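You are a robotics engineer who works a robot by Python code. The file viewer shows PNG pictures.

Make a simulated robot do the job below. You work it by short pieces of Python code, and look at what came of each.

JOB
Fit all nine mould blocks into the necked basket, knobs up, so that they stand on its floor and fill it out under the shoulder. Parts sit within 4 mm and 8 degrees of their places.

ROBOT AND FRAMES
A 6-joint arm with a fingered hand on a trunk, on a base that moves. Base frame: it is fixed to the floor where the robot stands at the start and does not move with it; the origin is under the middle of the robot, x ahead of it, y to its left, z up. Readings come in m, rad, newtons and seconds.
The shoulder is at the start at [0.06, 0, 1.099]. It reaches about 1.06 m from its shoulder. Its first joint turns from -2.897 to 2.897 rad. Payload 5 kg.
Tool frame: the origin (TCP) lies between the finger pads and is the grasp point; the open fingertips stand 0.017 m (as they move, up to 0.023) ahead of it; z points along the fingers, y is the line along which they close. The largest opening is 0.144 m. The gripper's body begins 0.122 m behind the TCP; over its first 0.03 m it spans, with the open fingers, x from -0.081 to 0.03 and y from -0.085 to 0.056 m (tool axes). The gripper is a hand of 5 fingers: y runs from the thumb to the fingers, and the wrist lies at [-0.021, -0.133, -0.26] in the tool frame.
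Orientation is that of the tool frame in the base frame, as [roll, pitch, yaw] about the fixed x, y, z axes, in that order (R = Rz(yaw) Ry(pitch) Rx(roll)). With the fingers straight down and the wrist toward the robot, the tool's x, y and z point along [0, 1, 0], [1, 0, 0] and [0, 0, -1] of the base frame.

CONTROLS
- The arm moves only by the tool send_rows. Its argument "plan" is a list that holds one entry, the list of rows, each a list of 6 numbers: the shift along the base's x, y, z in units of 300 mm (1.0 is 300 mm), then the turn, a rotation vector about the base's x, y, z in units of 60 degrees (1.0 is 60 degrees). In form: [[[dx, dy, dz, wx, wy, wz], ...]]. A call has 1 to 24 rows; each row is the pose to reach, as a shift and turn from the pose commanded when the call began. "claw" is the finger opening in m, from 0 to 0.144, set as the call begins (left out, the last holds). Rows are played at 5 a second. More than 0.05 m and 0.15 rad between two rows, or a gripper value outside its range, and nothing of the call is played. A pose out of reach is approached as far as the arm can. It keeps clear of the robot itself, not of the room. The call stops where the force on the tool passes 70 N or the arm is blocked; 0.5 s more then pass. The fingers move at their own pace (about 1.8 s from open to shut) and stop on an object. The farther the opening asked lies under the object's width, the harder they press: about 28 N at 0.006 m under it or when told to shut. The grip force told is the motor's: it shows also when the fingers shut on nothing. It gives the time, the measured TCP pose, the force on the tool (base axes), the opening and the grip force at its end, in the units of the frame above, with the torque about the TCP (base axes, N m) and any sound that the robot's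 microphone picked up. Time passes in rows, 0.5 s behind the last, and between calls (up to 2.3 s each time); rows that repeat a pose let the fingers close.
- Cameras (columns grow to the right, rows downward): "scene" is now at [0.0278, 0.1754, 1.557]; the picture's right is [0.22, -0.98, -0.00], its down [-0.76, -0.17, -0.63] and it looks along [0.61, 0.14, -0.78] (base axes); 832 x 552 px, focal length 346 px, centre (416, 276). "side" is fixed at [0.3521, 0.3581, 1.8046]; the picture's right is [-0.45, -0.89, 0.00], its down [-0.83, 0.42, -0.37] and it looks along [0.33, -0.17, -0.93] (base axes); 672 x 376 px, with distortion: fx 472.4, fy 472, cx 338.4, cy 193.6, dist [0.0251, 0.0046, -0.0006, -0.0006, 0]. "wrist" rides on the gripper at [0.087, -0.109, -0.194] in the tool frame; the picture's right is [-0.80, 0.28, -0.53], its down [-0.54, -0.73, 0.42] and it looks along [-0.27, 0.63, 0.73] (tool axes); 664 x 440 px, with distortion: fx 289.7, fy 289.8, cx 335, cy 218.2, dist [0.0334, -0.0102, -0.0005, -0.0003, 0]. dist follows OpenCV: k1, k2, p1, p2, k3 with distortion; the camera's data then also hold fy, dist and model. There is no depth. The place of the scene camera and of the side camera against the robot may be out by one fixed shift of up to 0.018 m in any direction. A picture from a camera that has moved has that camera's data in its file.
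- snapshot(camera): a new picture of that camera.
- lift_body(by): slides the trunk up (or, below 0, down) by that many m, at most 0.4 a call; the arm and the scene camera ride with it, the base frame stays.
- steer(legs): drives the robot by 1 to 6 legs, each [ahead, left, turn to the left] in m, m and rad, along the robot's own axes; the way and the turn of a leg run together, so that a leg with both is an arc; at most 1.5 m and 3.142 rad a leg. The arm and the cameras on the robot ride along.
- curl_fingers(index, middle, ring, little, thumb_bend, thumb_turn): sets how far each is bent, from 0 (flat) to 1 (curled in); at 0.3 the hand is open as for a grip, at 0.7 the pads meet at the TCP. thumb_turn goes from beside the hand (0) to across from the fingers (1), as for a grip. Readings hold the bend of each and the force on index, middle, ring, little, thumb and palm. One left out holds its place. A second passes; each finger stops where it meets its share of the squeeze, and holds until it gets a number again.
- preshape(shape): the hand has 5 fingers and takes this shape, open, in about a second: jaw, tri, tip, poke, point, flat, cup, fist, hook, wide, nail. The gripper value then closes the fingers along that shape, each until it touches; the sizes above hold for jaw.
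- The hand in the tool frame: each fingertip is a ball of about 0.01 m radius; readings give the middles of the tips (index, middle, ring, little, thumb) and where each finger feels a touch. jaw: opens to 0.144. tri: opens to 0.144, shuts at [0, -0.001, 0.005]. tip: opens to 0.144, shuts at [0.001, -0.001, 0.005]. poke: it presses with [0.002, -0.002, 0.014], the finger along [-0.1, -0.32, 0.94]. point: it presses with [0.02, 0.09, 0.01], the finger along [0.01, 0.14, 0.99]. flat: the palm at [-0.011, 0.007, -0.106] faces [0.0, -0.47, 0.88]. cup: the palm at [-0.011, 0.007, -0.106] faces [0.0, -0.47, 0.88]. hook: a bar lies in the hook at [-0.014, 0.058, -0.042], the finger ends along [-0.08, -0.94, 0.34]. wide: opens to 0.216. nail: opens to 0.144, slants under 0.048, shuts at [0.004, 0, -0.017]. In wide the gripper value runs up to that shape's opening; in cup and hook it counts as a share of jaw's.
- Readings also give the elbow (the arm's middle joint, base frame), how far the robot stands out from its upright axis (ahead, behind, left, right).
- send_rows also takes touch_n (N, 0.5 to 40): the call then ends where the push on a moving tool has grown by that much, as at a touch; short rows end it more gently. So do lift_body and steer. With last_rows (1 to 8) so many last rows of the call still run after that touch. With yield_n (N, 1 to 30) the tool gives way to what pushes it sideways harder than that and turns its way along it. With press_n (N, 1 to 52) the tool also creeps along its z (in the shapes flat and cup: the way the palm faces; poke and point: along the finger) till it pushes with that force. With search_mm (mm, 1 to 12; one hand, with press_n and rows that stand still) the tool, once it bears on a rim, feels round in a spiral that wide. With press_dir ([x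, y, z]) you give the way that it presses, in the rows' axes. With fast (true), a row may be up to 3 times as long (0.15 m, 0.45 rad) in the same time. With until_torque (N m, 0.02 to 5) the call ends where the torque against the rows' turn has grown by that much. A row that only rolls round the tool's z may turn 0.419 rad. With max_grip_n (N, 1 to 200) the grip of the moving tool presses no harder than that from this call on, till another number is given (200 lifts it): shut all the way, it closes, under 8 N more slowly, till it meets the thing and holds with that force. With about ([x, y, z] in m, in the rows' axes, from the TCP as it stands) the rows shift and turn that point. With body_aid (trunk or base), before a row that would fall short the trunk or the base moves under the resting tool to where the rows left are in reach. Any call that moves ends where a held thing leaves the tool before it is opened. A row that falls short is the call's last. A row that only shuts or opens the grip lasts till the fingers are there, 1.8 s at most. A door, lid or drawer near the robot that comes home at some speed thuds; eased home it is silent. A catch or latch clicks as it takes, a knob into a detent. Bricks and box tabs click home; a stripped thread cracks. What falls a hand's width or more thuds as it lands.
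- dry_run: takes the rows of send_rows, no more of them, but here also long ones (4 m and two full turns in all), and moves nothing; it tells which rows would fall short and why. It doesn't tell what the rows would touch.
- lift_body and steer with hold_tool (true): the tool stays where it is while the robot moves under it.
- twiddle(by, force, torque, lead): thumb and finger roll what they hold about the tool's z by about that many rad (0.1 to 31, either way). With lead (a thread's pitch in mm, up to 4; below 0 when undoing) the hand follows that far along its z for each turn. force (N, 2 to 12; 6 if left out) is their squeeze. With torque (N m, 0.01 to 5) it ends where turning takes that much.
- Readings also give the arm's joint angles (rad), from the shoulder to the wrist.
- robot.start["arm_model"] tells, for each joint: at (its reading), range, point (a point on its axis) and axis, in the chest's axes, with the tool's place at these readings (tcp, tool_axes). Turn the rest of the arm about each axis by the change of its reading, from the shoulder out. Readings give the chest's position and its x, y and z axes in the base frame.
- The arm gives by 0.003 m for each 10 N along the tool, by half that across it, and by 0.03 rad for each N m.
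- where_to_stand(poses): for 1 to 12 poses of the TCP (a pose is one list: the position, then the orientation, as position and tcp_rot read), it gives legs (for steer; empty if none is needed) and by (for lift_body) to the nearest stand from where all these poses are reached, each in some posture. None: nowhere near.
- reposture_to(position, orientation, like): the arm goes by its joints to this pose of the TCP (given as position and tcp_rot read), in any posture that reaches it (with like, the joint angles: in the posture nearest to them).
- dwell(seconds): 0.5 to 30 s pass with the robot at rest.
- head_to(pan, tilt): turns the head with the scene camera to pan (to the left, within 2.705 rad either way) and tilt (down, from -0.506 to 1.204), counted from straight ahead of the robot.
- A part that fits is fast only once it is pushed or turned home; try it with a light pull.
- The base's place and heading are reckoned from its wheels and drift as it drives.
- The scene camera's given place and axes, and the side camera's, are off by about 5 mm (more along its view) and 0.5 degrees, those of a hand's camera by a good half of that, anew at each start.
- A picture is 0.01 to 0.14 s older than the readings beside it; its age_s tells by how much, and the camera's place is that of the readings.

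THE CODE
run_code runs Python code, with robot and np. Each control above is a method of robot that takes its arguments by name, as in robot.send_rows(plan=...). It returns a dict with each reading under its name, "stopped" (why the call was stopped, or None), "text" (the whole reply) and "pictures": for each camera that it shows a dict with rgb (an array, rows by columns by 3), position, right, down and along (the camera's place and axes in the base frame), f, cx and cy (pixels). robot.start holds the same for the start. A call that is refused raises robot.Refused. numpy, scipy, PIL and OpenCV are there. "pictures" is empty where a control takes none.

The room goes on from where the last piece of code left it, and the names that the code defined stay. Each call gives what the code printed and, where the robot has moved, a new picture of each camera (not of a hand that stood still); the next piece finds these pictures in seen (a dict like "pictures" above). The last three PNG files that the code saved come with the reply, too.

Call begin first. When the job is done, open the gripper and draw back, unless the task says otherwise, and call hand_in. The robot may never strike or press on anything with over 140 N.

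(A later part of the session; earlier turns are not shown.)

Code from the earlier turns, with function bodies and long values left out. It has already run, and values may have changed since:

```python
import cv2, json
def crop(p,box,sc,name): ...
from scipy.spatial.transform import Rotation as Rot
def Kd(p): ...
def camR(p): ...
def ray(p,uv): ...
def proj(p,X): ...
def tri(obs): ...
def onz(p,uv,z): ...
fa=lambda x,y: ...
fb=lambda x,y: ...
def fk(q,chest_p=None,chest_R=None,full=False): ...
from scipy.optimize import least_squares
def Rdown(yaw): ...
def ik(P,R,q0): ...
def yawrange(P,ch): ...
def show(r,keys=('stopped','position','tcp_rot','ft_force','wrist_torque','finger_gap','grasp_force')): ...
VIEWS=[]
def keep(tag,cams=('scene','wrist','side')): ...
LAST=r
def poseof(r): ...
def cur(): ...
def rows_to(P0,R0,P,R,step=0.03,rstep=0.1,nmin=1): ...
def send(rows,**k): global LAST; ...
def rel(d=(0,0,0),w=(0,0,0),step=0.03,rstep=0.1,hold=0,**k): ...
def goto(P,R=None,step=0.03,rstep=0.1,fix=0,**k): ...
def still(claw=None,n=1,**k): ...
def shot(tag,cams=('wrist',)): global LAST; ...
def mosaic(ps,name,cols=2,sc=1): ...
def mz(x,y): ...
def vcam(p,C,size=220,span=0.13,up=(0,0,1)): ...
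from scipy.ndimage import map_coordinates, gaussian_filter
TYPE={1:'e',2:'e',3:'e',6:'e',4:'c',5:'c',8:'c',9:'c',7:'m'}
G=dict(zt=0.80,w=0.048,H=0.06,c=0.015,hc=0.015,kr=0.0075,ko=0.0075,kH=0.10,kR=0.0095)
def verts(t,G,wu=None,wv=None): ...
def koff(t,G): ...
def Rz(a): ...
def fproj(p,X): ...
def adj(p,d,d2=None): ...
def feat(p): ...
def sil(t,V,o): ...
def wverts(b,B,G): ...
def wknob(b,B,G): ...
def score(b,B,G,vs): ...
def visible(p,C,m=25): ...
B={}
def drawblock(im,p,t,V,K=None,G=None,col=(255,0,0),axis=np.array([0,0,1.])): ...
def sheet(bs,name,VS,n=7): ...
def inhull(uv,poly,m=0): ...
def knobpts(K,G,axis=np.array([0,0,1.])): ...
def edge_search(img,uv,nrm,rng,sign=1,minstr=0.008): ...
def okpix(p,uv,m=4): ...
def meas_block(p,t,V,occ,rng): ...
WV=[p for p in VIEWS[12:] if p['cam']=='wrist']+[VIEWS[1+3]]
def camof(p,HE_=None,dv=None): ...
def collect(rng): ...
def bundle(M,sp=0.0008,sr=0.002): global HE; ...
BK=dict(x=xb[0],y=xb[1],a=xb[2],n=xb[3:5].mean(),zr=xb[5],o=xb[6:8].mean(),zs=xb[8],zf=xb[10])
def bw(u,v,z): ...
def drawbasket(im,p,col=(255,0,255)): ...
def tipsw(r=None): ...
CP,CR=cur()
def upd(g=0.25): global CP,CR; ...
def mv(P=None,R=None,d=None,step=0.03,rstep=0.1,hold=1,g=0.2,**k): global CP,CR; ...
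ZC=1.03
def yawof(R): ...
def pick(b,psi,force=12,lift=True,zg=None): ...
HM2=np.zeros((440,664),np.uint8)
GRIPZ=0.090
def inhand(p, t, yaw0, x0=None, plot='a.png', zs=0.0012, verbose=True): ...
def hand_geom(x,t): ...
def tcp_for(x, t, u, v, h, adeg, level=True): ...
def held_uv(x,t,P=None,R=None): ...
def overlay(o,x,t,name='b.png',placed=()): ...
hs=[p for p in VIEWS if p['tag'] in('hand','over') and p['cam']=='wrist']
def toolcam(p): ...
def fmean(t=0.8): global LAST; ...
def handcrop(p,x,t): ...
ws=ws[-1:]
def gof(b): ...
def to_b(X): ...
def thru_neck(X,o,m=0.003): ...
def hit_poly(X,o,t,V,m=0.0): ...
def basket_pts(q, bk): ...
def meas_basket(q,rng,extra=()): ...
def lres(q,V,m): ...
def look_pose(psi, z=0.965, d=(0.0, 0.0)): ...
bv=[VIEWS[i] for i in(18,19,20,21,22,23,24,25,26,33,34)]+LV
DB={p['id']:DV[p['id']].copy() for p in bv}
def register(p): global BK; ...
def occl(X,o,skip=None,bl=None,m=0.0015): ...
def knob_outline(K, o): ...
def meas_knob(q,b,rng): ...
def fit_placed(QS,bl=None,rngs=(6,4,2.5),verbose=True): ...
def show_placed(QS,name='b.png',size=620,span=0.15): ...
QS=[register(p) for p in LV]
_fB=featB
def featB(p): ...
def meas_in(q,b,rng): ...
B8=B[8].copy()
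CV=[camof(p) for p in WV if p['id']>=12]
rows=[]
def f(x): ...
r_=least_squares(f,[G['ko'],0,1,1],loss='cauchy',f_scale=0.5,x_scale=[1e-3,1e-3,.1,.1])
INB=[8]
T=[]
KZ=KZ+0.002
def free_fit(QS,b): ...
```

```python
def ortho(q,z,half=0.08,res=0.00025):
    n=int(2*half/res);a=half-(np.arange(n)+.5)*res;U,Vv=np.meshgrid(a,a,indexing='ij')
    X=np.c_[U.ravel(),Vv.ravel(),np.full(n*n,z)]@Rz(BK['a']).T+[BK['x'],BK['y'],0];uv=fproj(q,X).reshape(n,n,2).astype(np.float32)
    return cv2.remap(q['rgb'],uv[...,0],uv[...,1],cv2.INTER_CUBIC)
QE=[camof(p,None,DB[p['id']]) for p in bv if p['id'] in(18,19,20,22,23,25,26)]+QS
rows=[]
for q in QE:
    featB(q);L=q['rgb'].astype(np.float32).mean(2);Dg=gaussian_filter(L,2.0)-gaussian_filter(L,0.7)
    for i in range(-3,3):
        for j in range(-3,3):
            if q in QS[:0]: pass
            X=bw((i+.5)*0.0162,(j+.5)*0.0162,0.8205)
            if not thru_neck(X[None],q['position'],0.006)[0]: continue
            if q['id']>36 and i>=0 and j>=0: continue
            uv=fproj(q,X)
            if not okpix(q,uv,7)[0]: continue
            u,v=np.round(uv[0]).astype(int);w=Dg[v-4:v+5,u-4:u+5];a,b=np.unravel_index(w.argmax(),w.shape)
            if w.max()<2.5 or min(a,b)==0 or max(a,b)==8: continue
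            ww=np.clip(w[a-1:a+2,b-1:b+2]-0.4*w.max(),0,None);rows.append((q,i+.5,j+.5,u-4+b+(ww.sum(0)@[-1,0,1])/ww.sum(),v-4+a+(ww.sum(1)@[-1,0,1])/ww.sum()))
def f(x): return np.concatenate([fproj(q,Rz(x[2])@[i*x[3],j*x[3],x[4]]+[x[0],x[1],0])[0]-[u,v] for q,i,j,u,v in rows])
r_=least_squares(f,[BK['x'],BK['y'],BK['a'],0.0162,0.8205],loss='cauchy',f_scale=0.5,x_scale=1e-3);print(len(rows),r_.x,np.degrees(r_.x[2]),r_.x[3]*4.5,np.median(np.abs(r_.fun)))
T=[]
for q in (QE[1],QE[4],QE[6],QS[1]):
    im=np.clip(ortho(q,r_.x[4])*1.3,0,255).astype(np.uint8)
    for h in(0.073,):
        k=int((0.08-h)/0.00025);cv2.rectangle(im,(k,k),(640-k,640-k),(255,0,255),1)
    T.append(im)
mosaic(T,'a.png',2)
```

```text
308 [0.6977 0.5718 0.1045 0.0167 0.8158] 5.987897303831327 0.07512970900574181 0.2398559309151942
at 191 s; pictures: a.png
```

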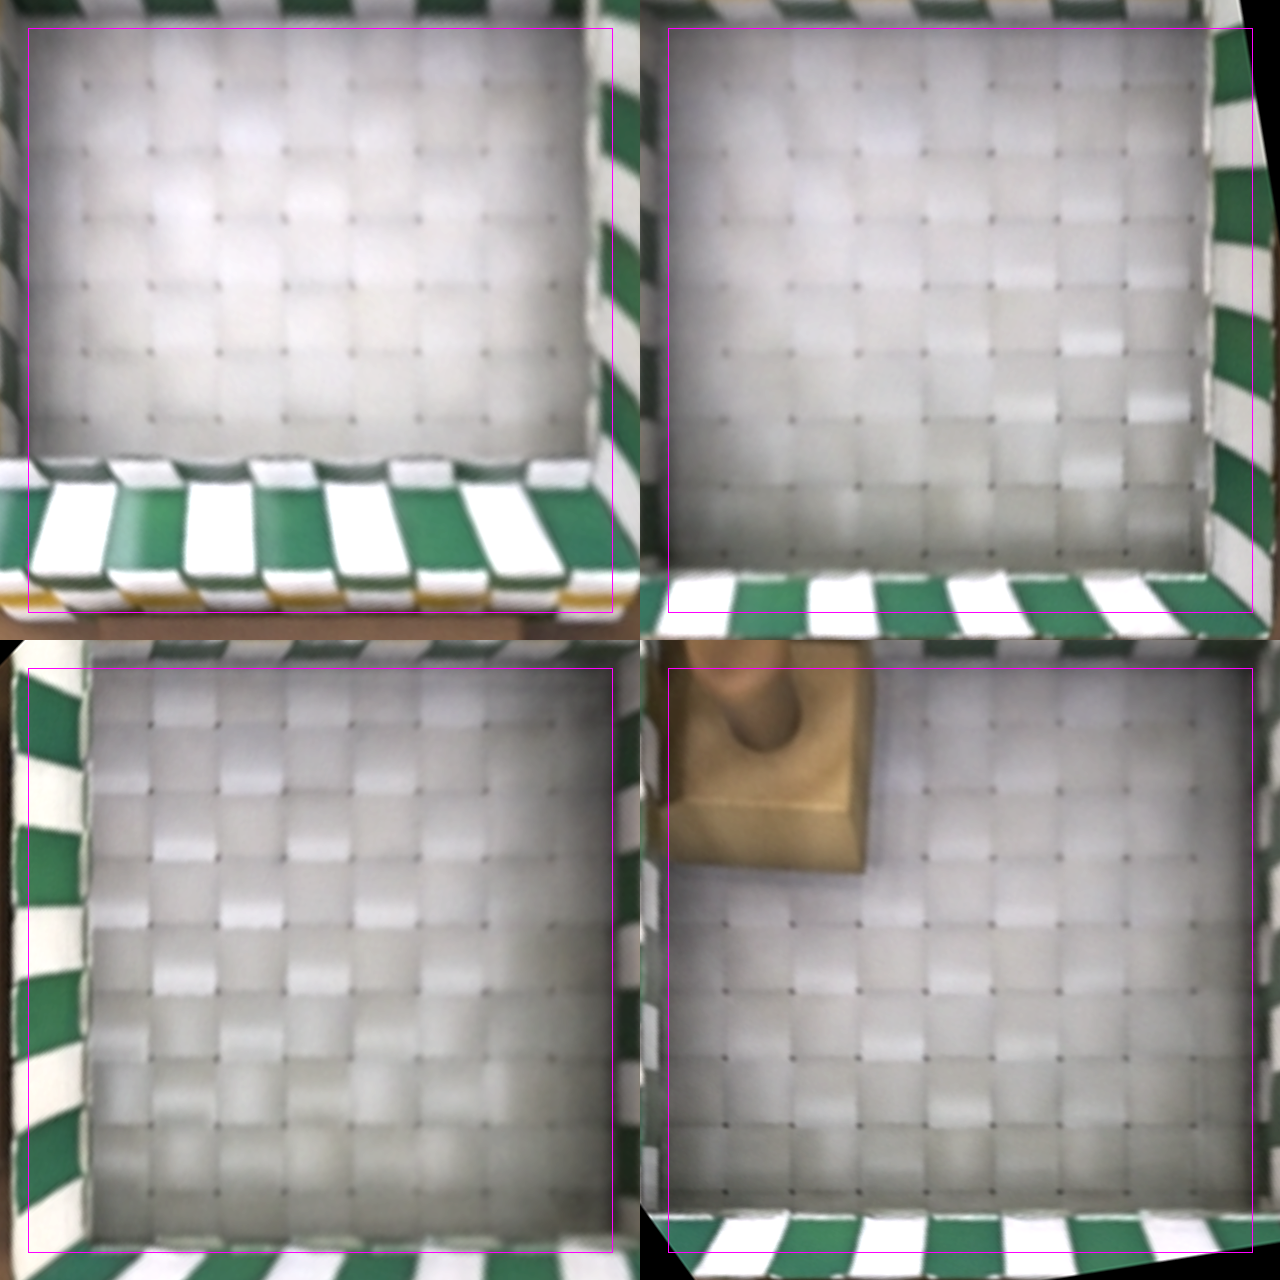

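```python
BK['zf']=0.8185;BK['a']=0.1042;BK['y']=0.5717
def pick(b,psi,force=12,lift=0.02,opening=0.036,gz=0.090):
    g=gof(b);K=wknob(b,B,g); off=Rdown(np.radians(psi))@np.array([0.0008,-0.0005,0]); xy=K[:2]-off[:2];zg=g['zt']+gz+0.0053
    if CP[2]<0.955: mv((CP[0],CP[1],0.965))
    mv((*xy,max(0.965,min(CP[2],1.0))),psi,claw=opening)
    mv((*xy,zg+0.03),psi,step=0.015)
    r=mv((*xy,zg),psi,step=0.005,touch_n=3)
    if r['stopped']: return r
    r=still(0.0,3,max_grip_n=5); r=still(0.0,3,max_grip_n=force)
    t=np.array(r['fingertips']);print('grip',r['position'],r['finger_gap'],r['grasp_force'],t[0],t[4],r['ft_force'])
    if lift:
        r=mv(d=(0,0,lift),step=0.005 if lift>0.005 else 0.001,hold=2);t=np.array(r['fingertips']);print('lifted',r['finger_gap'],r['grasp_force'],t[0],t[4],r['ft_force'])
    return r
def inhand(p,t,yaw0,x0=None,plot='a.png',inb=False,others=(),verbose=True):
    q=toolcam(p);q['HM']=HM2;F=Rdown(0);Pw,Rw=p['tcp'];Q=Rw@F.T
    q['position']=F@q['position'];q['R']=F@q['R'];q['right'],q['down'],q['along']=q['R'].T;featB(q)
    mid=np.array([0.0,0.001,-0.0053-(GZ-0.090)*-1]); V0=verts(t,G)-koff(t,G)-[0,0,GRIPZ]
    def pose(x): return Rot.from_rotvec([x[3],x[4],0]).as_matrix()@Rz(x[5]),x[:3]
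    x=np.r_[mid,0,0,np.radians(yaw0)] if x0 is None else np.array(x0);o=q['position'];ow=Q@o+Pw
    for rng in(6,5,3,2.5):
        R,T=pose(x);V=V0@R.T+T;Kb=T-R[:,2]*GRIPZ;uvV=fproj(q,V);cen=uvV.mean(0);kn=fproj(q,knobpts(Kb,G,R[:,2]));m=[]
        s_,i_=sil(t,V,o)
        for e in s_:
            L=np.linalg.norm(uvV[e[1]]-uvV[e[0]])
            if L<7: continue
            n=int(L/2.5);f=np.linspace(2.5/L,1-2.5/L,n);X=V[e[0]]+f[:,None]*(V[e[1]]-V[e[0]]);uv=fproj(q,X);d=(uvV[e[1]]-uvV[e[0]])/L;nr=np.array([-d[1],d[0]])
            if nr@(uv.mean(0)-cen)<0: nr=-nr
            ok=okpix(q,uv)&~inhull(uv,kn,2.5)
            if inb:
                Xw=X@Q.T+Pw;ok&=thru_neck(Xw,ow)
                far=Xw+(Xw-ow)*((Xw[:,2]-BK['zf'])/(ow[2]-Xw[:,2]))[:,None]
                for c in others: ok&=~hit_poly(far,ow,TYPE[c],wverts(c,B,gof(c)),0.002)
            mm,k=edge_search(q['Cf'] if inb else q['Y'],uv,np.tile(nr,(n,1)),rng,1,0.008);ok&=k
            m+=[(e[0],e[1],f[j],*mm[j],*nr) for j in np.where(ok)[0]]
        m=np.array(m).reshape(-1,7)
        def f(x):
            R,T=pose(x);return np.r_[lres(q,V0@R.T+T,m),(x[:3]-mid)/[0.001,0.0008,0.0008]*0.7]
        r_=least_squares(f,x,loss='soft_l1',f_scale=0.4,x_scale=[1e-3]*3+[.02]*3);x=r_.x
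    R,T=pose(x);V=V0@R.T+T;sd=0.4*np.sqrt(np.diag(np.linalg.pinv(r_.jac.T@r_.jac)))
    if verbose: print('inhand T',(T*1000).round(1),'tilt',np.degrees(x[3:5]).round(1),'yaw',np.degrees(x[5]).round(1),'(exp',round(yaw0,1),') n',len(m),'res',np.abs(r_.fun[:-3]).mean().round(2),'sd',np.degrees(sd[3:]).round(1))
    if plot:
        v=vcam(q,[0,0,-0.05],420,0.12);im=np.clip(v['rgb']*1.5,0,255).astype(np.uint8);im0=im.copy();drawblock(im,v,t,V,T-R[:,2]*GRIPZ,G,axis=R[:,2]);mosaic([im0,im],plot)
    return x
GZ=0.090
for p in hs: inhand(p,'c',315,plot=None)
for p in ws: inhand(p,'c',315,plot=None,inb=True)
psi=np.degrees(B[8][2])+45
pick(8,psi,force=20,lift=0.003,opening=0.030)
o=shot('hand');x8=inhand(o['wrist'],'c',315,inb=True);print(held_uv(x8,'c'))
```

```text
inhand T [ 0.5  1.2 -4.9] tilt [-0.1 -1.7] yaw 315.7 (exp 315 ) n 60 res 0.13 sd [0.3 0.4 0.3]
inhand T [ 2.5  1.  -5.1] tilt [0.5 0.3] yaw 312.3 (exp 315 ) n 61 res 0.24 sd [0.3 0.5 0.3]
inhand T [ 1.1  1.1 -4.4] tilt [ 0.1 -1.2] yaw 315.2 (exp 315 ) n 60 res 0.21 sd [0.3 0.4 0.3]
inhand T [ 1.1  1.1 -4.4] tilt [ 0.1 -0.6] yaw 315.2 (exp 315 ) n 60 res 0.22 sd [0.3 0.4 0.3]
inhand T [-4.6  0.4 -5.3] tilt [0.3 0.6] yaw 313.7 (exp 315 ) n 35 res 0.16 sd [0.7 0.8 0.5]
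inhand T [-4.6  0.4 -5.3] tilt [-0.   0.2] yaw 313.6 (exp 315 ) n 35 res 0.18 sd [0.7 0.8 0.5]
inhand T [-1.8 -2.6 -5.1] tilt [2.2 2.1] yaw 313.9 (exp 315 ) n 38 res 0.13 sd [1.3 1.2 0.4]
inhand T [-1.4 -2.6 -5.1] tilt [2.1 2. ] yaw 313.5 (exp 315 ) n 37 res 0.2 sd [1.2 1.2 0.5]
STOP stopped in row 8: the force on the tool changed by as much as was asked; the commanded pose now lies on the row's line, as far along as the tool got
inhand T [-0.1  0.9 -5.2] tilt [ 0.1 -0.2] yaw 314.6 (exp 315 ) n 31 res 0.1 sd [0.3 0.4 0.5]
(array([46.4, 46. ,  1.2]), np.float64(-3.3), array([-0. ,  0.1]))
at 199 s; pictures: scene, wrist, side, a.png
```

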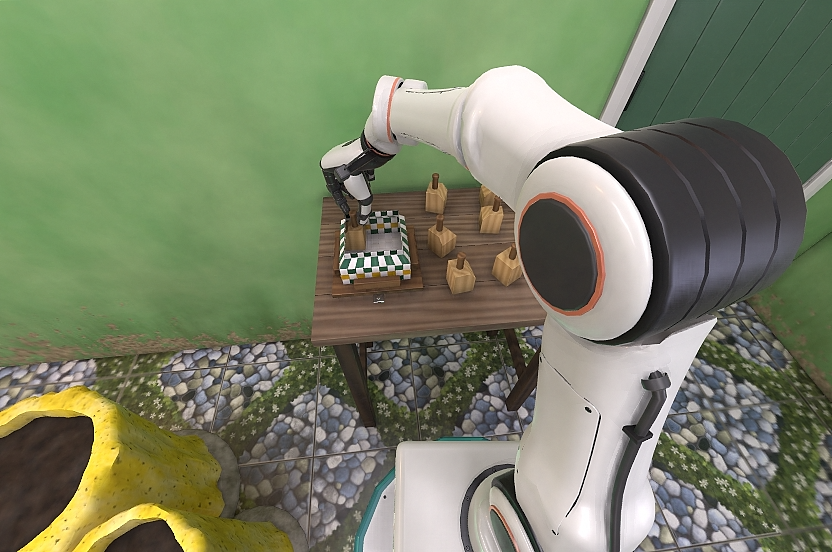

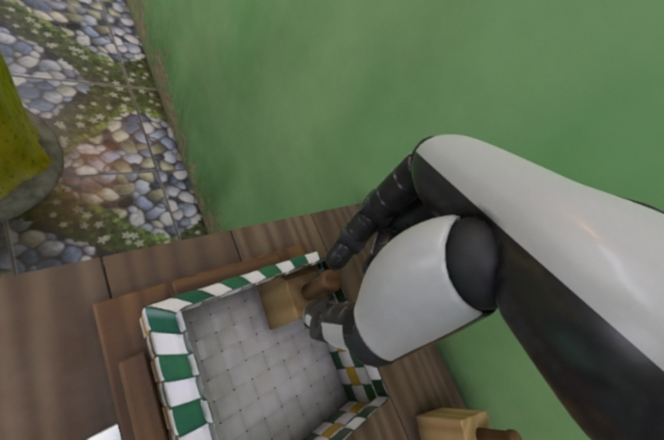

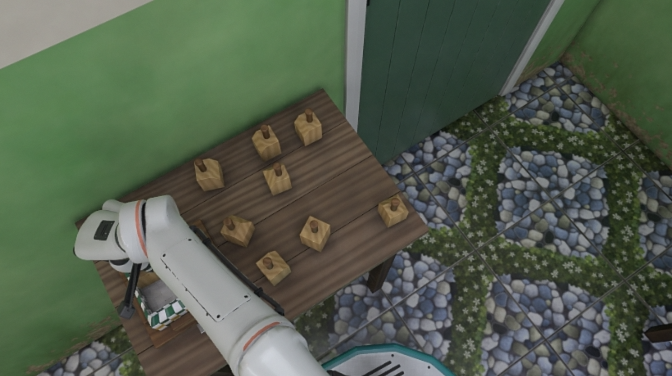

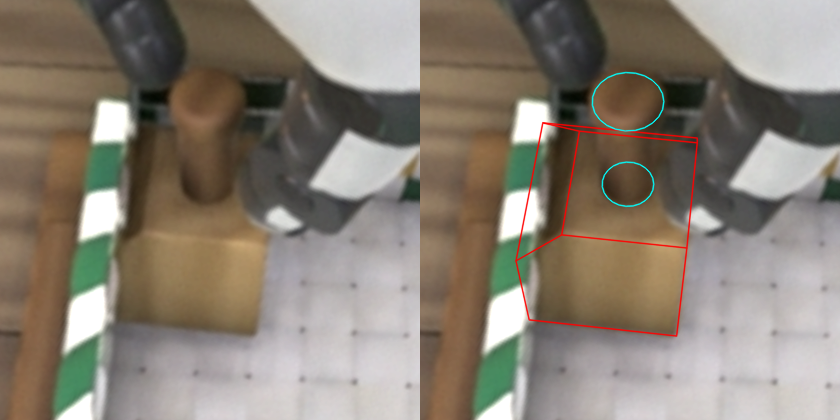

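```python
print(LAST['position'],LAST['ft_force'],LAST['finger forces'],LAST.get('touch'))
def rob(r,c=0.4): return np.sign(r)*np.sqrt(2*c*c*(np.sqrt(1+(r/c)**2)-1))
def inhand(p,t,yaw0,x0=None,plot='a.png',inb=False,others=(),verbose=True):
    q=toolcam(p);q['HM']=HM2;F=Rdown(0);Pw,Rw=p['tcp'];Q=Rw@F.T
    q['position']=F@q['position'];q['R']=F@q['R'];q['right'],q['down'],q['along']=q['R'].T;featB(q)
    mid=np.array([0.0003,0.001,-0.005+(GRIPZ-GZ)]); V0=verts(t,G)-koff(t,G)-[0,0,GRIPZ]
    def pose(x): return Rot.from_rotvec([x[3],x[4],0]).as_matrix()@Rz(x[5]),x[:3]
    x=np.r_[mid,0,0,np.radians(yaw0)] if x0 is None else np.array(x0);o=q['position'];ow=Q@o+Pw
    for rng in(7,5,3,2.5):
        R,T=pose(x);V=V0@R.T+T;Kb=T-R[:,2]*GRIPZ;uvV=fproj(q,V);cen=uvV.mean(0);kn=fproj(q,knobpts(Kb,G,R[:,2]));m=[]
        s_,i_=sil(t,V,o)
        for e in s_:
            L=np.linalg.norm(uvV[e[1]]-uvV[e[0]])
            if L<7: continue
            n=int(L/2.5);f=np.linspace(2.5/L,1-2.5/L,n);X=V[e[0]]+f[:,None]*(V[e[1]]-V[e[0]]);uv=fproj(q,X);d=(uvV[e[1]]-uvV[e[0]])/L;nr=np.array([-d[1],d[0]])
            if nr@(uv.mean(0)-cen)<0: nr=-nr
            ok=okpix(q,uv)&~inhull(uv,kn,2.5)
            if inb:
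                Xw=X@Q.T+Pw;ok&=thru_neck(Xw,ow)
                far=Xw+(Xw-ow)*((Xw[:,2]-BK['zf'])/(ow[2]-Xw[:,2]))[:,None]
                for c in others: ok&=~hit_poly(far,ow,TYPE[c],wverts(c,B,gof(c)),0.002)
            mm,k=edge_search(q['Cf'] if inb else q['Y'],uv,np.tile(nr,(n,1)),rng,1,0.008);ok&=k
            m+=[(e[0],e[1],f[j],*mm[j],*nr) for j in np.where(ok)[0]]
        m=np.array(m).reshape(-1,7)
        off,dr=knob_outline(Kb,o);Rt=Rot.from_rotvec([x[3],x[4],0]).as_matrix();X=Kb+off@Rt.T;uv=fproj(q,X);n=fproj(q,X+dr*.001)-uv;n/=np.linalg.norm(n,axis=1)[:,None]
        mm,ok=edge_search(q['Bf'],uv,n,min(rng,3),-1,0.004);ok&=okpix(q,uv)|(off[:,2]>0.09);ok&=(off[:,2]>0.09)|inhull(uv+2*n,uvV,0)
        km=np.c_[off,mm,n][ok]
        def f(x):
            R,T=pose(x);Rt=Rot.from_rotvec([x[3],x[4],0]).as_matrix()
            rk=((fproj(q,T+(km[:,:3]-[0,0,GRIPZ])@Rt.T)-km[:,3:5])*km[:,5:7]).sum(1)
            return np.r_[rob(lres(q,V0@R.T+T,m)),0.6*rob(rk),(x[:3]-mid)/[0.0008,0.0006,0.0008]*0.8]
        r_=least_squares(f,x,x_scale=[1e-3]*3+[.02]*3);x=r_.x
    R,T=pose(x);V=V0@R.T+T;sd=0.4*np.sqrt(np.diag(np.linalg.pinv(r_.jac.T@r_.jac)))
    if verbose: print('inhand T',(T*1000).round(1),'tilt',np.degrees(x[3:5]).round(1),'yaw',np.degrees(x[5]).round(1),'(exp',round(yaw0,1),') n',len(m),len(km),'res',np.abs(r_.fun[:-3]).mean().round(2),'sd',np.degrees(sd[3:]).round(1))
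    if plot:
        v=vcam(q,[0,0,-0.05],420,0.12);im=np.clip(v['rgb']*1.5,0,255).astype(np.uint8);im0=im.copy();drawblock(im,v,t,V,T-R[:,2]*GRIPZ,G,axis=R[:,2]);mosaic([im0,im],plot)
    return x
for p in hs: inhand(p,'c',315,plot=None)
for p in ws: inhand(p,'c',315,plot=None,inb=True)
r=still(0.0,3,max_grip_n=5); r=still(0.0,3,max_grip_n=20)
t=np.array(r['fingertips']);print('grip',r['position'],r['finger_gap'],r['grasp_force'],t[0],t[4],r['ft_force'],r['touch'])
mv(d=(0,0,0.003),step=0.001,hold=2)
o=shot('hand');x8=inhand(o['wrist'],'c',315,inb=True);print(held_uv(x8,'c'),LAST['ft_force'])
```

```text
[0.7339, 0.6157, 0.9149] [-0.1, 0.0, 0.7] [0.5, 0.0, 0.0, 0.0, 0.0, 0.1] [[0.0043, 0.0274, 0.0184], None, None, None, None]
inhand T [ 1.1  1.2 -4.5] tilt [-0.1 -1.2] yaw 315.7 (exp 315 ) n 60 28 res 0.17 sd [0.1 0.2 0.2]
inhand T [ 1.6  1.5 -4.6] tilt [ 0.2 -0.2] yaw 312.4 (exp 315 ) n 61 29 res 0.21 sd [0.1 0.2 0.3]
inhand T [ 1.4  1.3 -4.3] tilt [-0.1 -0.9] yaw 315.1 (exp 315 ) n 60 27 res 0.2 sd [0.1 0.2 0.2]
inhand T [ 1.4  1.3 -4.3] tilt [-0.2 -0.3] yaw 315.1 (exp 315 ) n 60 27 res 0.19 sd [0.1 0.2 0.2]
inhand T [ 1.7  1.2 -4.2] tilt [0.1 5.1] yaw 312.4 (exp 315 ) n 35 28 res 0.23 sd [0.1 0.2 0.3]
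inhand T [ 1.8  1.2 -4.2] tilt [-0.2  4.8] yaw 312.3 (exp 315 ) n 36 27 res 0.21 sd [0.1 0.2 0.3]
inhand T [ 1.9  1.1 -4. ] tilt [-0.1  4.9] yaw 312.2 (exp 315 ) n 38 29 res 0.19 sd [0.1 0.2 0.3]
inhand T [ 2.   1.3 -4. ] tilt [-0.3  4.5] yaw 311.9 (exp 315 ) n 37 28 res 0.23 sd [0.1 0.2 0.3]
grip [0.7341, 0.6159, 0.9148] 0.0101 19.8 [0.0015 0.014  0.006 ] [ 0.0001 -0.0159  0.0046] [-0.1, 0.4, 0.8] [[0.0005, 0.0075, 0.0037], None, None, None, [0.0001, -0.0078, 0.0011]]
inhand T [ 1.6  0.8 -3.9] tilt [-0.5  4.9] yaw 317.6 (exp 315 ) n 34 28 res 0.17 sd [0.1 0.2 0.3]
(array([42.4, 41.8,  5.8]), np.float64(-0.5), array([3.3, 4. ])) [0.4, -0.6, -1.3]
at 203 s; pictures: scene, wrist, side, a.png
```

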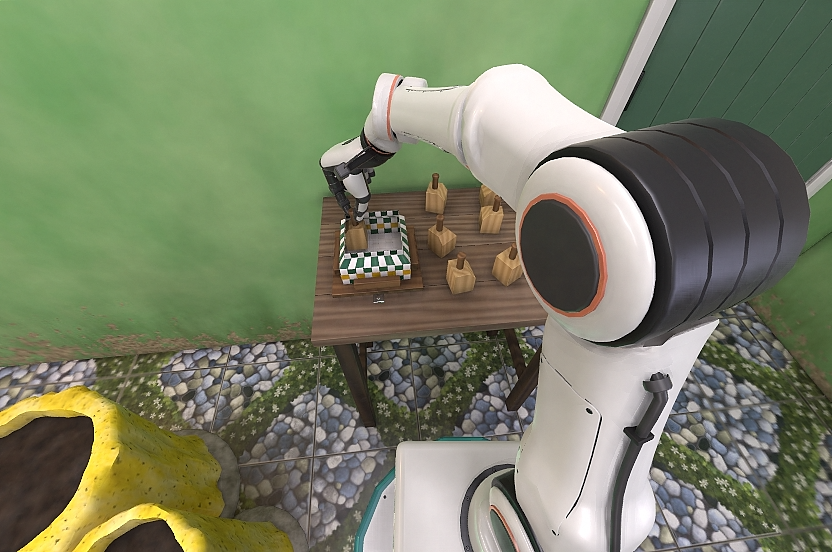

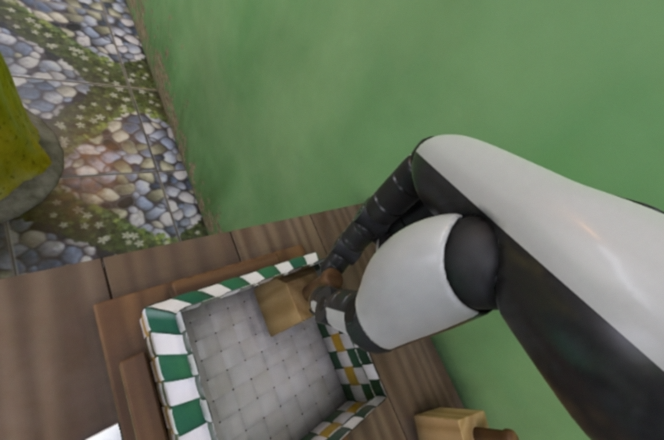

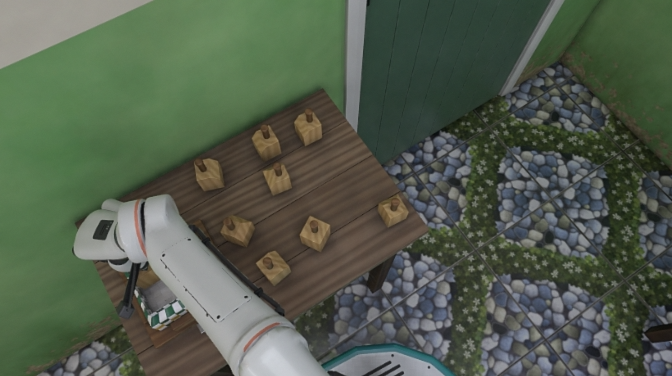

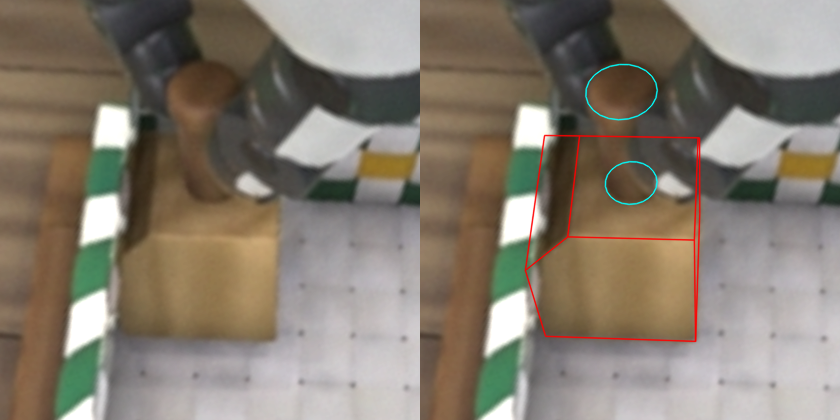

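```python
def tcp_for(x,t,u,v,h,adeg,lead=(0,0)):
    # bottom centre at basket (u,v), h over the floor; lead: degrees by which the foot leads along basket u, v
    Rb,cb=hand_geom(x,t); a=BK['a']+np.radians(adeg);l=Rz(BK['a'])@np.radians([lead[0],lead[1],0.])
    Q=Rot.from_rotvec([l[1],-l[0],0]).as_matrix()@Rz(a)@Rb.T
    return bw(u,v,BK['zf']+h)-Q@cb, Q@Rdown(0)
def chk(x,t,yaw0,plot='a.png',inb=True,cams=('wrist',)):
    o=shot('hand',cams);xx=inhand(o['wrist'],t,yaw0,x,plot=plot,inb=inb,others=[c for c in INB if c!=HELD]);print('  held',held_uv(xx,t),'F',LAST['ft_force'],LAST['finger forces']);return xx
HELD=8
P,R=tcp_for(x8,'c',0.044,0.044,0.004,0,(1,1));mv(P,R,step=0.002,rstep=0.02);x8=chk(x8,'c',315,None)
P,R=tcp_for(x8,'c',0.0505,0.0505,0.0035,0,(1,1));mv(P,R,step=0.002,rstep=0.02,touch_n=3);x8b=chk(x8,'c',315,None)
P,R=tcp_for(x8,'c',0.052,0.052,0.003,0,(1,1));mv(P,R,step=0.001,rstep=0.02,touch_n=3);x8b=chk(x8,'c',315)
```

```text
inhand T [ 1.5  0.6 -3.6] tilt [-0.4  5. ] yaw 317.3 (exp 315 ) n 44 28 res 0.19 sd [0.1 0.2 0.3]
  held (array([44.3, 42.5,  4.1]), np.float64(-0.3), array([-0.7, -0.9])) F [1.0, 0.6, -0.5] [18.6, 0.0, 0.0, 0.0, 18.1, 0.1]
inhand T [ 1.4  0.7 -4. ] tilt [-0.8  5.7] yaw 317.5 (exp 315 ) n 34 28 res 0.23 sd [0.1 0.2 0.3]
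  held (array([50.7, 50.6,  3.3]), np.float64(-0.2), array([-0.9, -0.5])) F [0.2, -0.2, -1.1] [19.3, 0.1, 0.1, 0.0, 18.9, 0.0]
inhand T [ 1.3  0.6 -4. ] tilt [-1.   6.5] yaw 317.6 (exp 315 ) n 35 28 res 0.23 sd [0.1 0.2 0.3]
  held (array([51.7, 48.7,  3.2]), np.float64(-0.0), array([-0.4,  0.4])) F [-0.2, -1.7, -0.8] [19.4, 0.0, 0.1, 0.0, 19.6, 0.0]
at 209 s; pictures: scene, wrist, side, a.png
```

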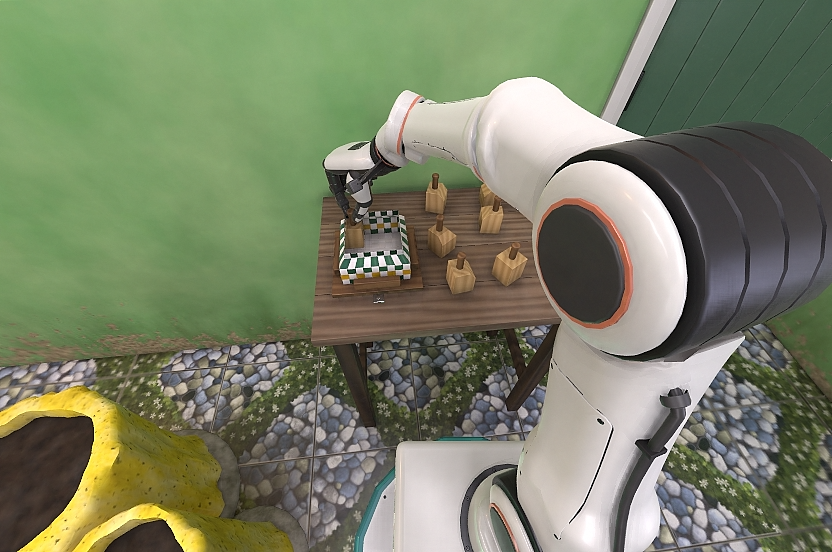

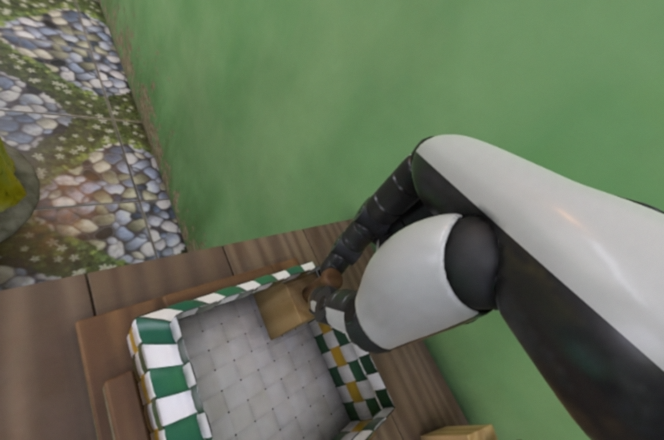

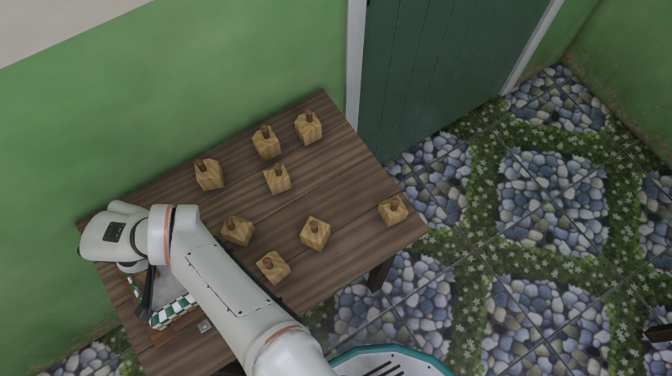

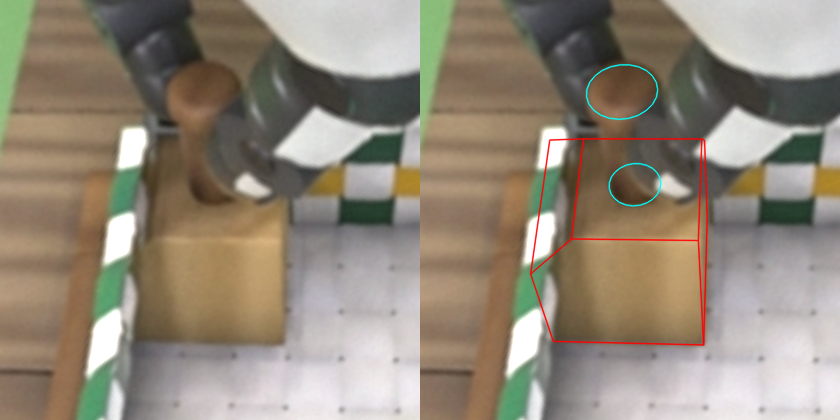

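```python
def setdown(opening=0.026,maxd=0.006,up=0.03):
    z0=CP[2];r=mv(d=(0,0,-maxd),step=0.0007,touch_n=2.5);print('down',round(z0-cur()[0][2],4),r['position'],r['ft_force'])
    r=still(opening,4);print('open',r['finger_gap'],r['ft_force'],r['finger forces'])
    r=mv(d=(0,0,up),step=0.004,touch_n=3)
    return r
def look(psis=(50,0,-50),z=0.965,bl=None,show=True,d=(0,0)):
    global QS
    if CP[2]<0.955: mv((CP[0],CP[1],z))
    LV=[]
    for psi in psis:
        P,_=look_pose(psi,z,d);mv(P,psi,claw=0.026);LV.append(shot('look')['wrist'])
    QS=[register(p) for p in LV];fit_placed(QS,bl)
    if show: show_placed(QS,size=500)
setdown()
B[8]=np.r_[bw(0.05,0.05,0)[:2],BK['a']]
look();free_fit(QS,8)
```

```text
STOP stopped in row 6: the force on the tool changed by as much as was asked; the commanded pose now lies on the row's line, as far along as the tool got
down 0.0009 [0.7359, 0.6189, 0.9139] [-0.6, -0.8, 0.8]
open 0.0276 [0.7, 0.3, -0.4] [0.1, 0.0, 0.1, 0.0, 0.1, 0.0]
8 c uv [50.1 49.3] yaw -0.8 n 70 58 res 0.48
free 8 [48.5 48.2] -0.9 dz 7.3 tilt [-0.4 -0.2] 0.29
at 223 s; pictures: scene, wrist, side, b.png
```

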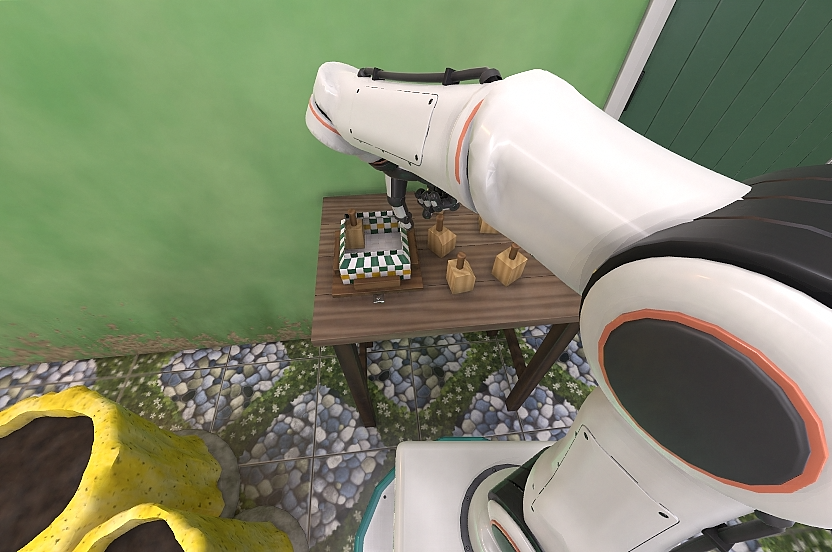

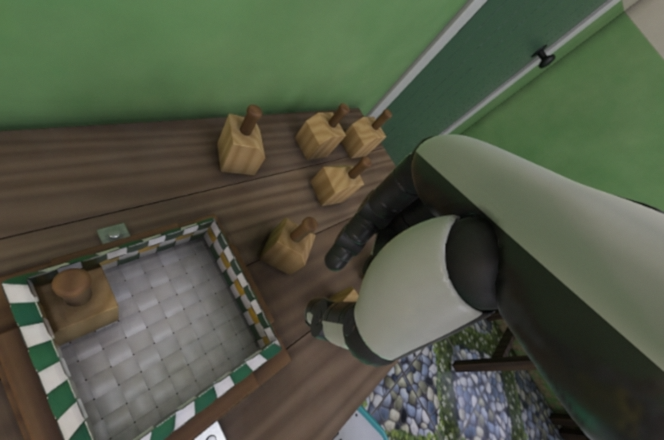

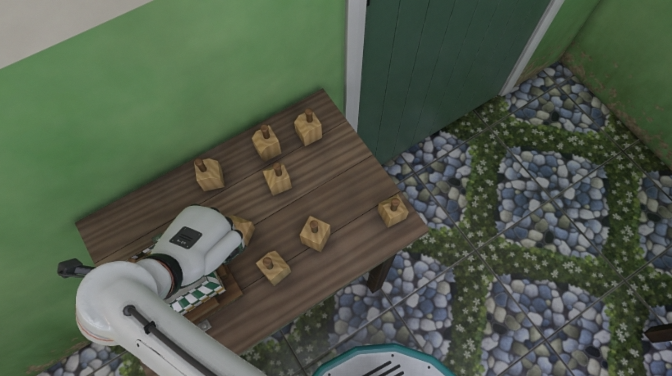

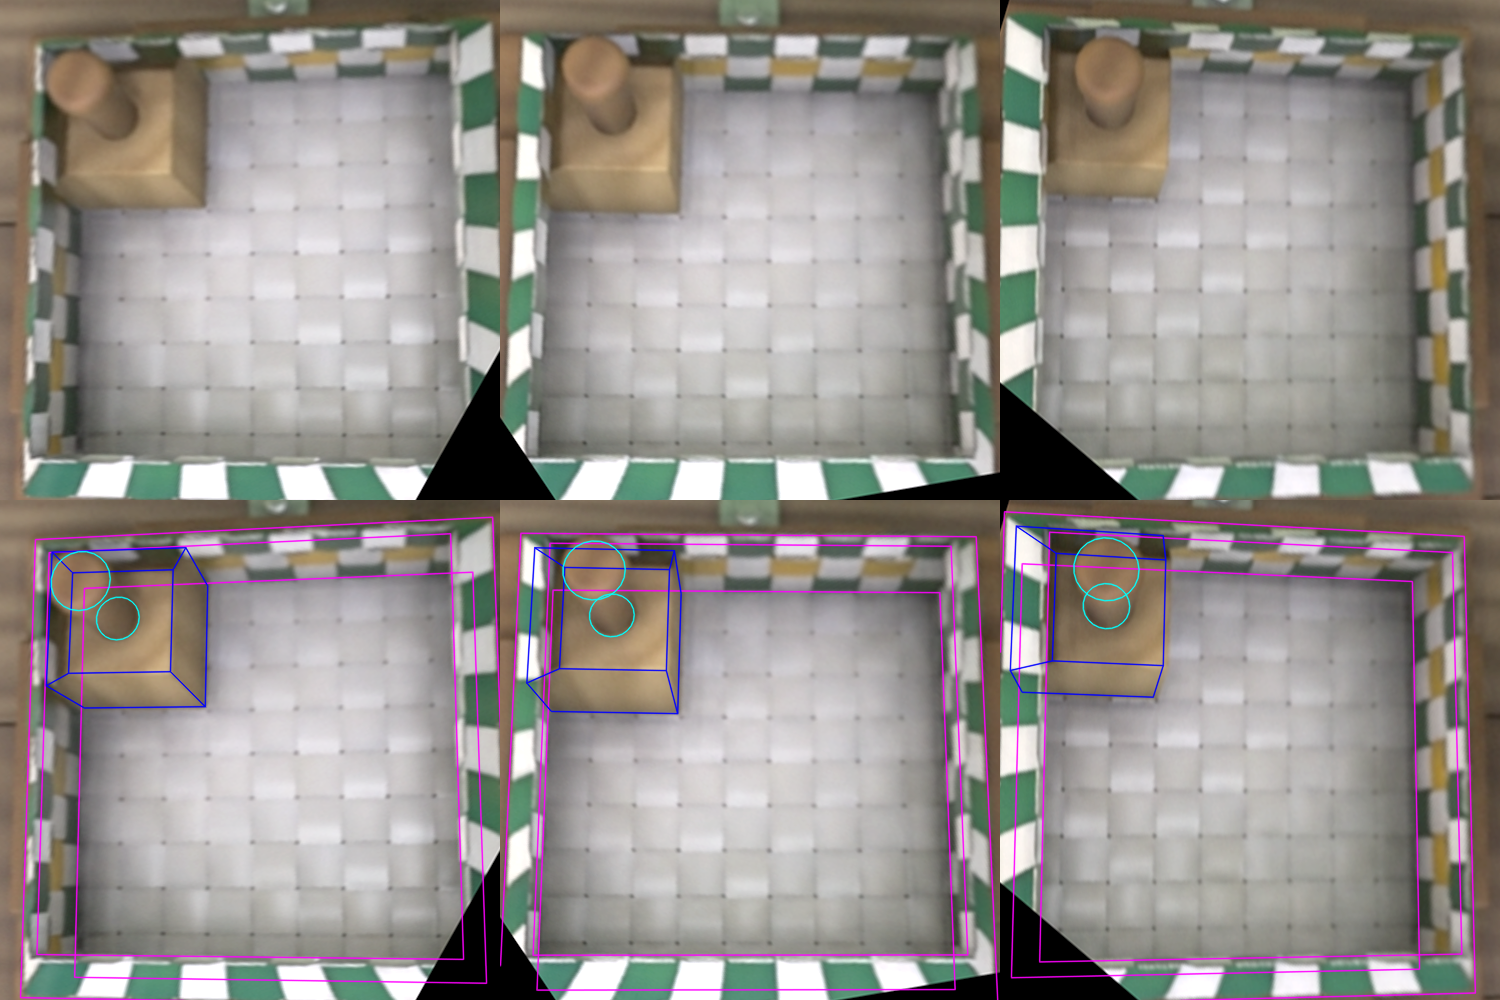

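```python
BK['zf']=0.8197
def refit_table(bl,psi=None,P=None):
    # fresh look at blocks on the table from where the hand is
    q=camof(shot('tab')['wrist'],None,np.zeros(6));old={b:B[b].copy() for b in bl};fit_placed([q],bl,rngs=(4,2.5),verbose=False)
    for b in bl: print('table',b,((B[b]-old[b])[:2]*1000).round(1),np.degrees(B[b][2]-old[b][2]).round(1));B[b]=old[b]
def fetch(b,psi,force=20,gz=0.090):
    global HELD,GZ
    HELD=b;GZ=gz
    r=pick(b,psi,force=force,lift=0.02,gz=gz)
    y0=np.degrees(B[b][2])-psi
    o=shot('hand');x=inhand(o['wrist'],TYPE[b],y0,plot='c.png')
    return x
def carry_in(x,b,u,v,adeg,h=0.005):
    t=TYPE[b];y0=np.degrees(x[5])
    mv((CP[0],CP[1],ZC+0.01),step=0.015)
    P,R=tcp_for(x,t,u,v,0.12,adeg);mv(P,R,step=0.025,rstep=0.08)
    x=chk(x,t,y0,None,inb=True)
    P,R=tcp_for(x,t,u,v,0.11,adeg);mv(P,R,step=0.01,rstep=0.04)
    P,R=tcp_for(x,t,u,v,h,adeg);r=mv(P,R,step=0.006,touch_n=3)
    return chk(x,t,y0,'a.png',cams=('wrist',))
x9=fetch(9,np.degrees(B[9][2])+45-360)
```

```text
grip [0.6152, 0.0971, 0.9027] 0.0109 20.2 [0.0013 0.0114 0.0064] [-0.0008 -0.0184  0.0045] [0.3, -0.5, 0.3]
lifted 0.0108 20.0 [0.0013 0.0114 0.0064] [-0.0008 -0.0184  0.0045] [-0.6, -0.2, -1.5]
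inhand T [-1.3  0.8 -4.6] tilt [-0.  -0.1] yaw 317.9 (exp 315.0 ) n 59 28 res 0.31 sd [0.1 0.2 0.3]
at 235 s; pictures: scene, wrist, side, c.png
```

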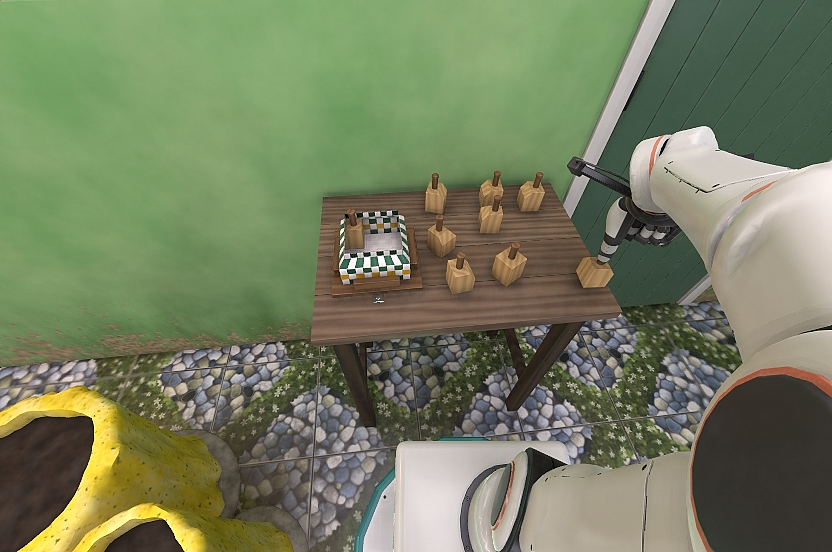

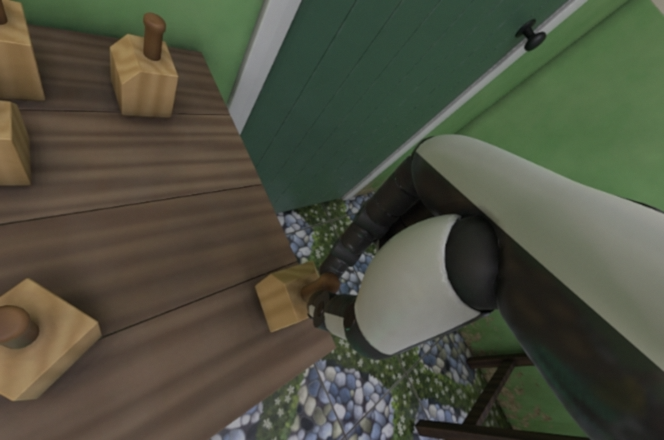

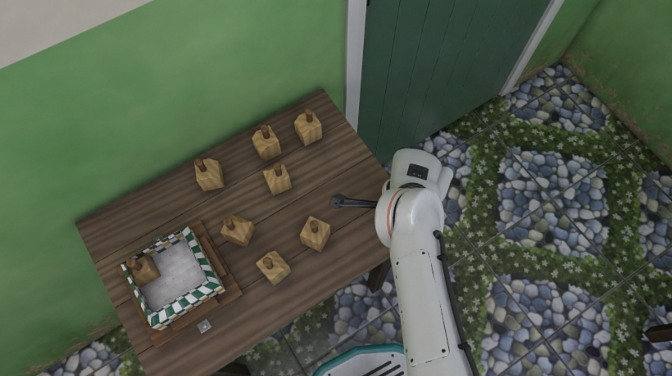

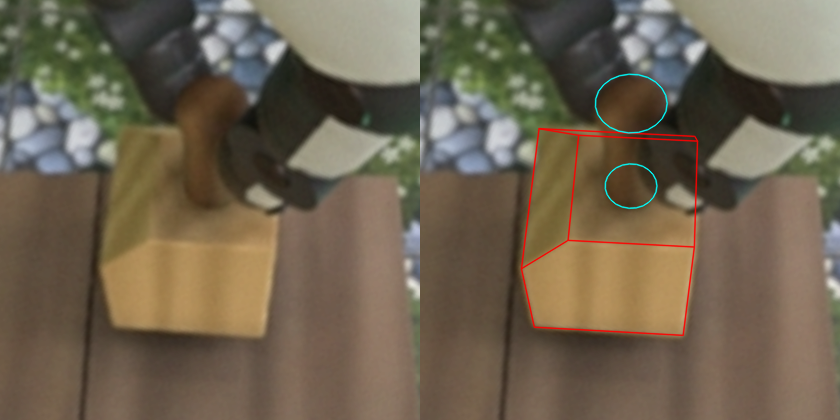

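```python
x9=carry_in(x9,9,0.022,-0.022,270)
P,R=tcp_for(x9,'c',0.044,-0.044,0.0035,270,(1,-1));mv(P,R,step=0.003,rstep=0.02,touch_n=3);x9=chk(x9,'c',315,'b.png')
```

```text
inhand T [-1.   1.  -4.7] tilt [ 0.4 -1.4] yaw 316.6 (exp 317.9 ) n 60 25 res 0.25 sd [0.1 0.2 0.3]
  held (array([ 23.1, -25.5, 118.9]), np.float64(-91.4), array([-0.9,  0.8])) F [0.5, 0.2, -0.3] [18.8, 0.1, 0.1, 0.0, 18.6, 0.1]
inhand T [-0.9  0.8 -4.7] tilt [ 0.5 -1.5] yaw 316.5 (exp 317.9 ) n 61 27 res 0.26 sd [0.1 0.2 0.3]
  held (array([ 22.4, -23.9,   6.6]), np.float64(-90.0), array([-0. ,  0.3])) F [-0.1, -0.2, -1.8] [19.2, 0.0, 0.0, 0.1, 18.6, 0.1]
inhand T [-0.6  0.8 -5.2] tilt [-0.  -0.6] yaw 316.1 (exp 315 ) n 34 28 res 0.21 sd [0.2 0.2 0.5]
  held (array([ 43.3, -43.3,   3.6]), np.float64(-90.4), array([-0.1,  0.9])) F [-0.2, 0.3, -0.6] [19.5, 0.0, 0.0, 0.0, 19.2, 0.1]
at 251 s; pictures: scene, wrist, side, a.png, b.png
```

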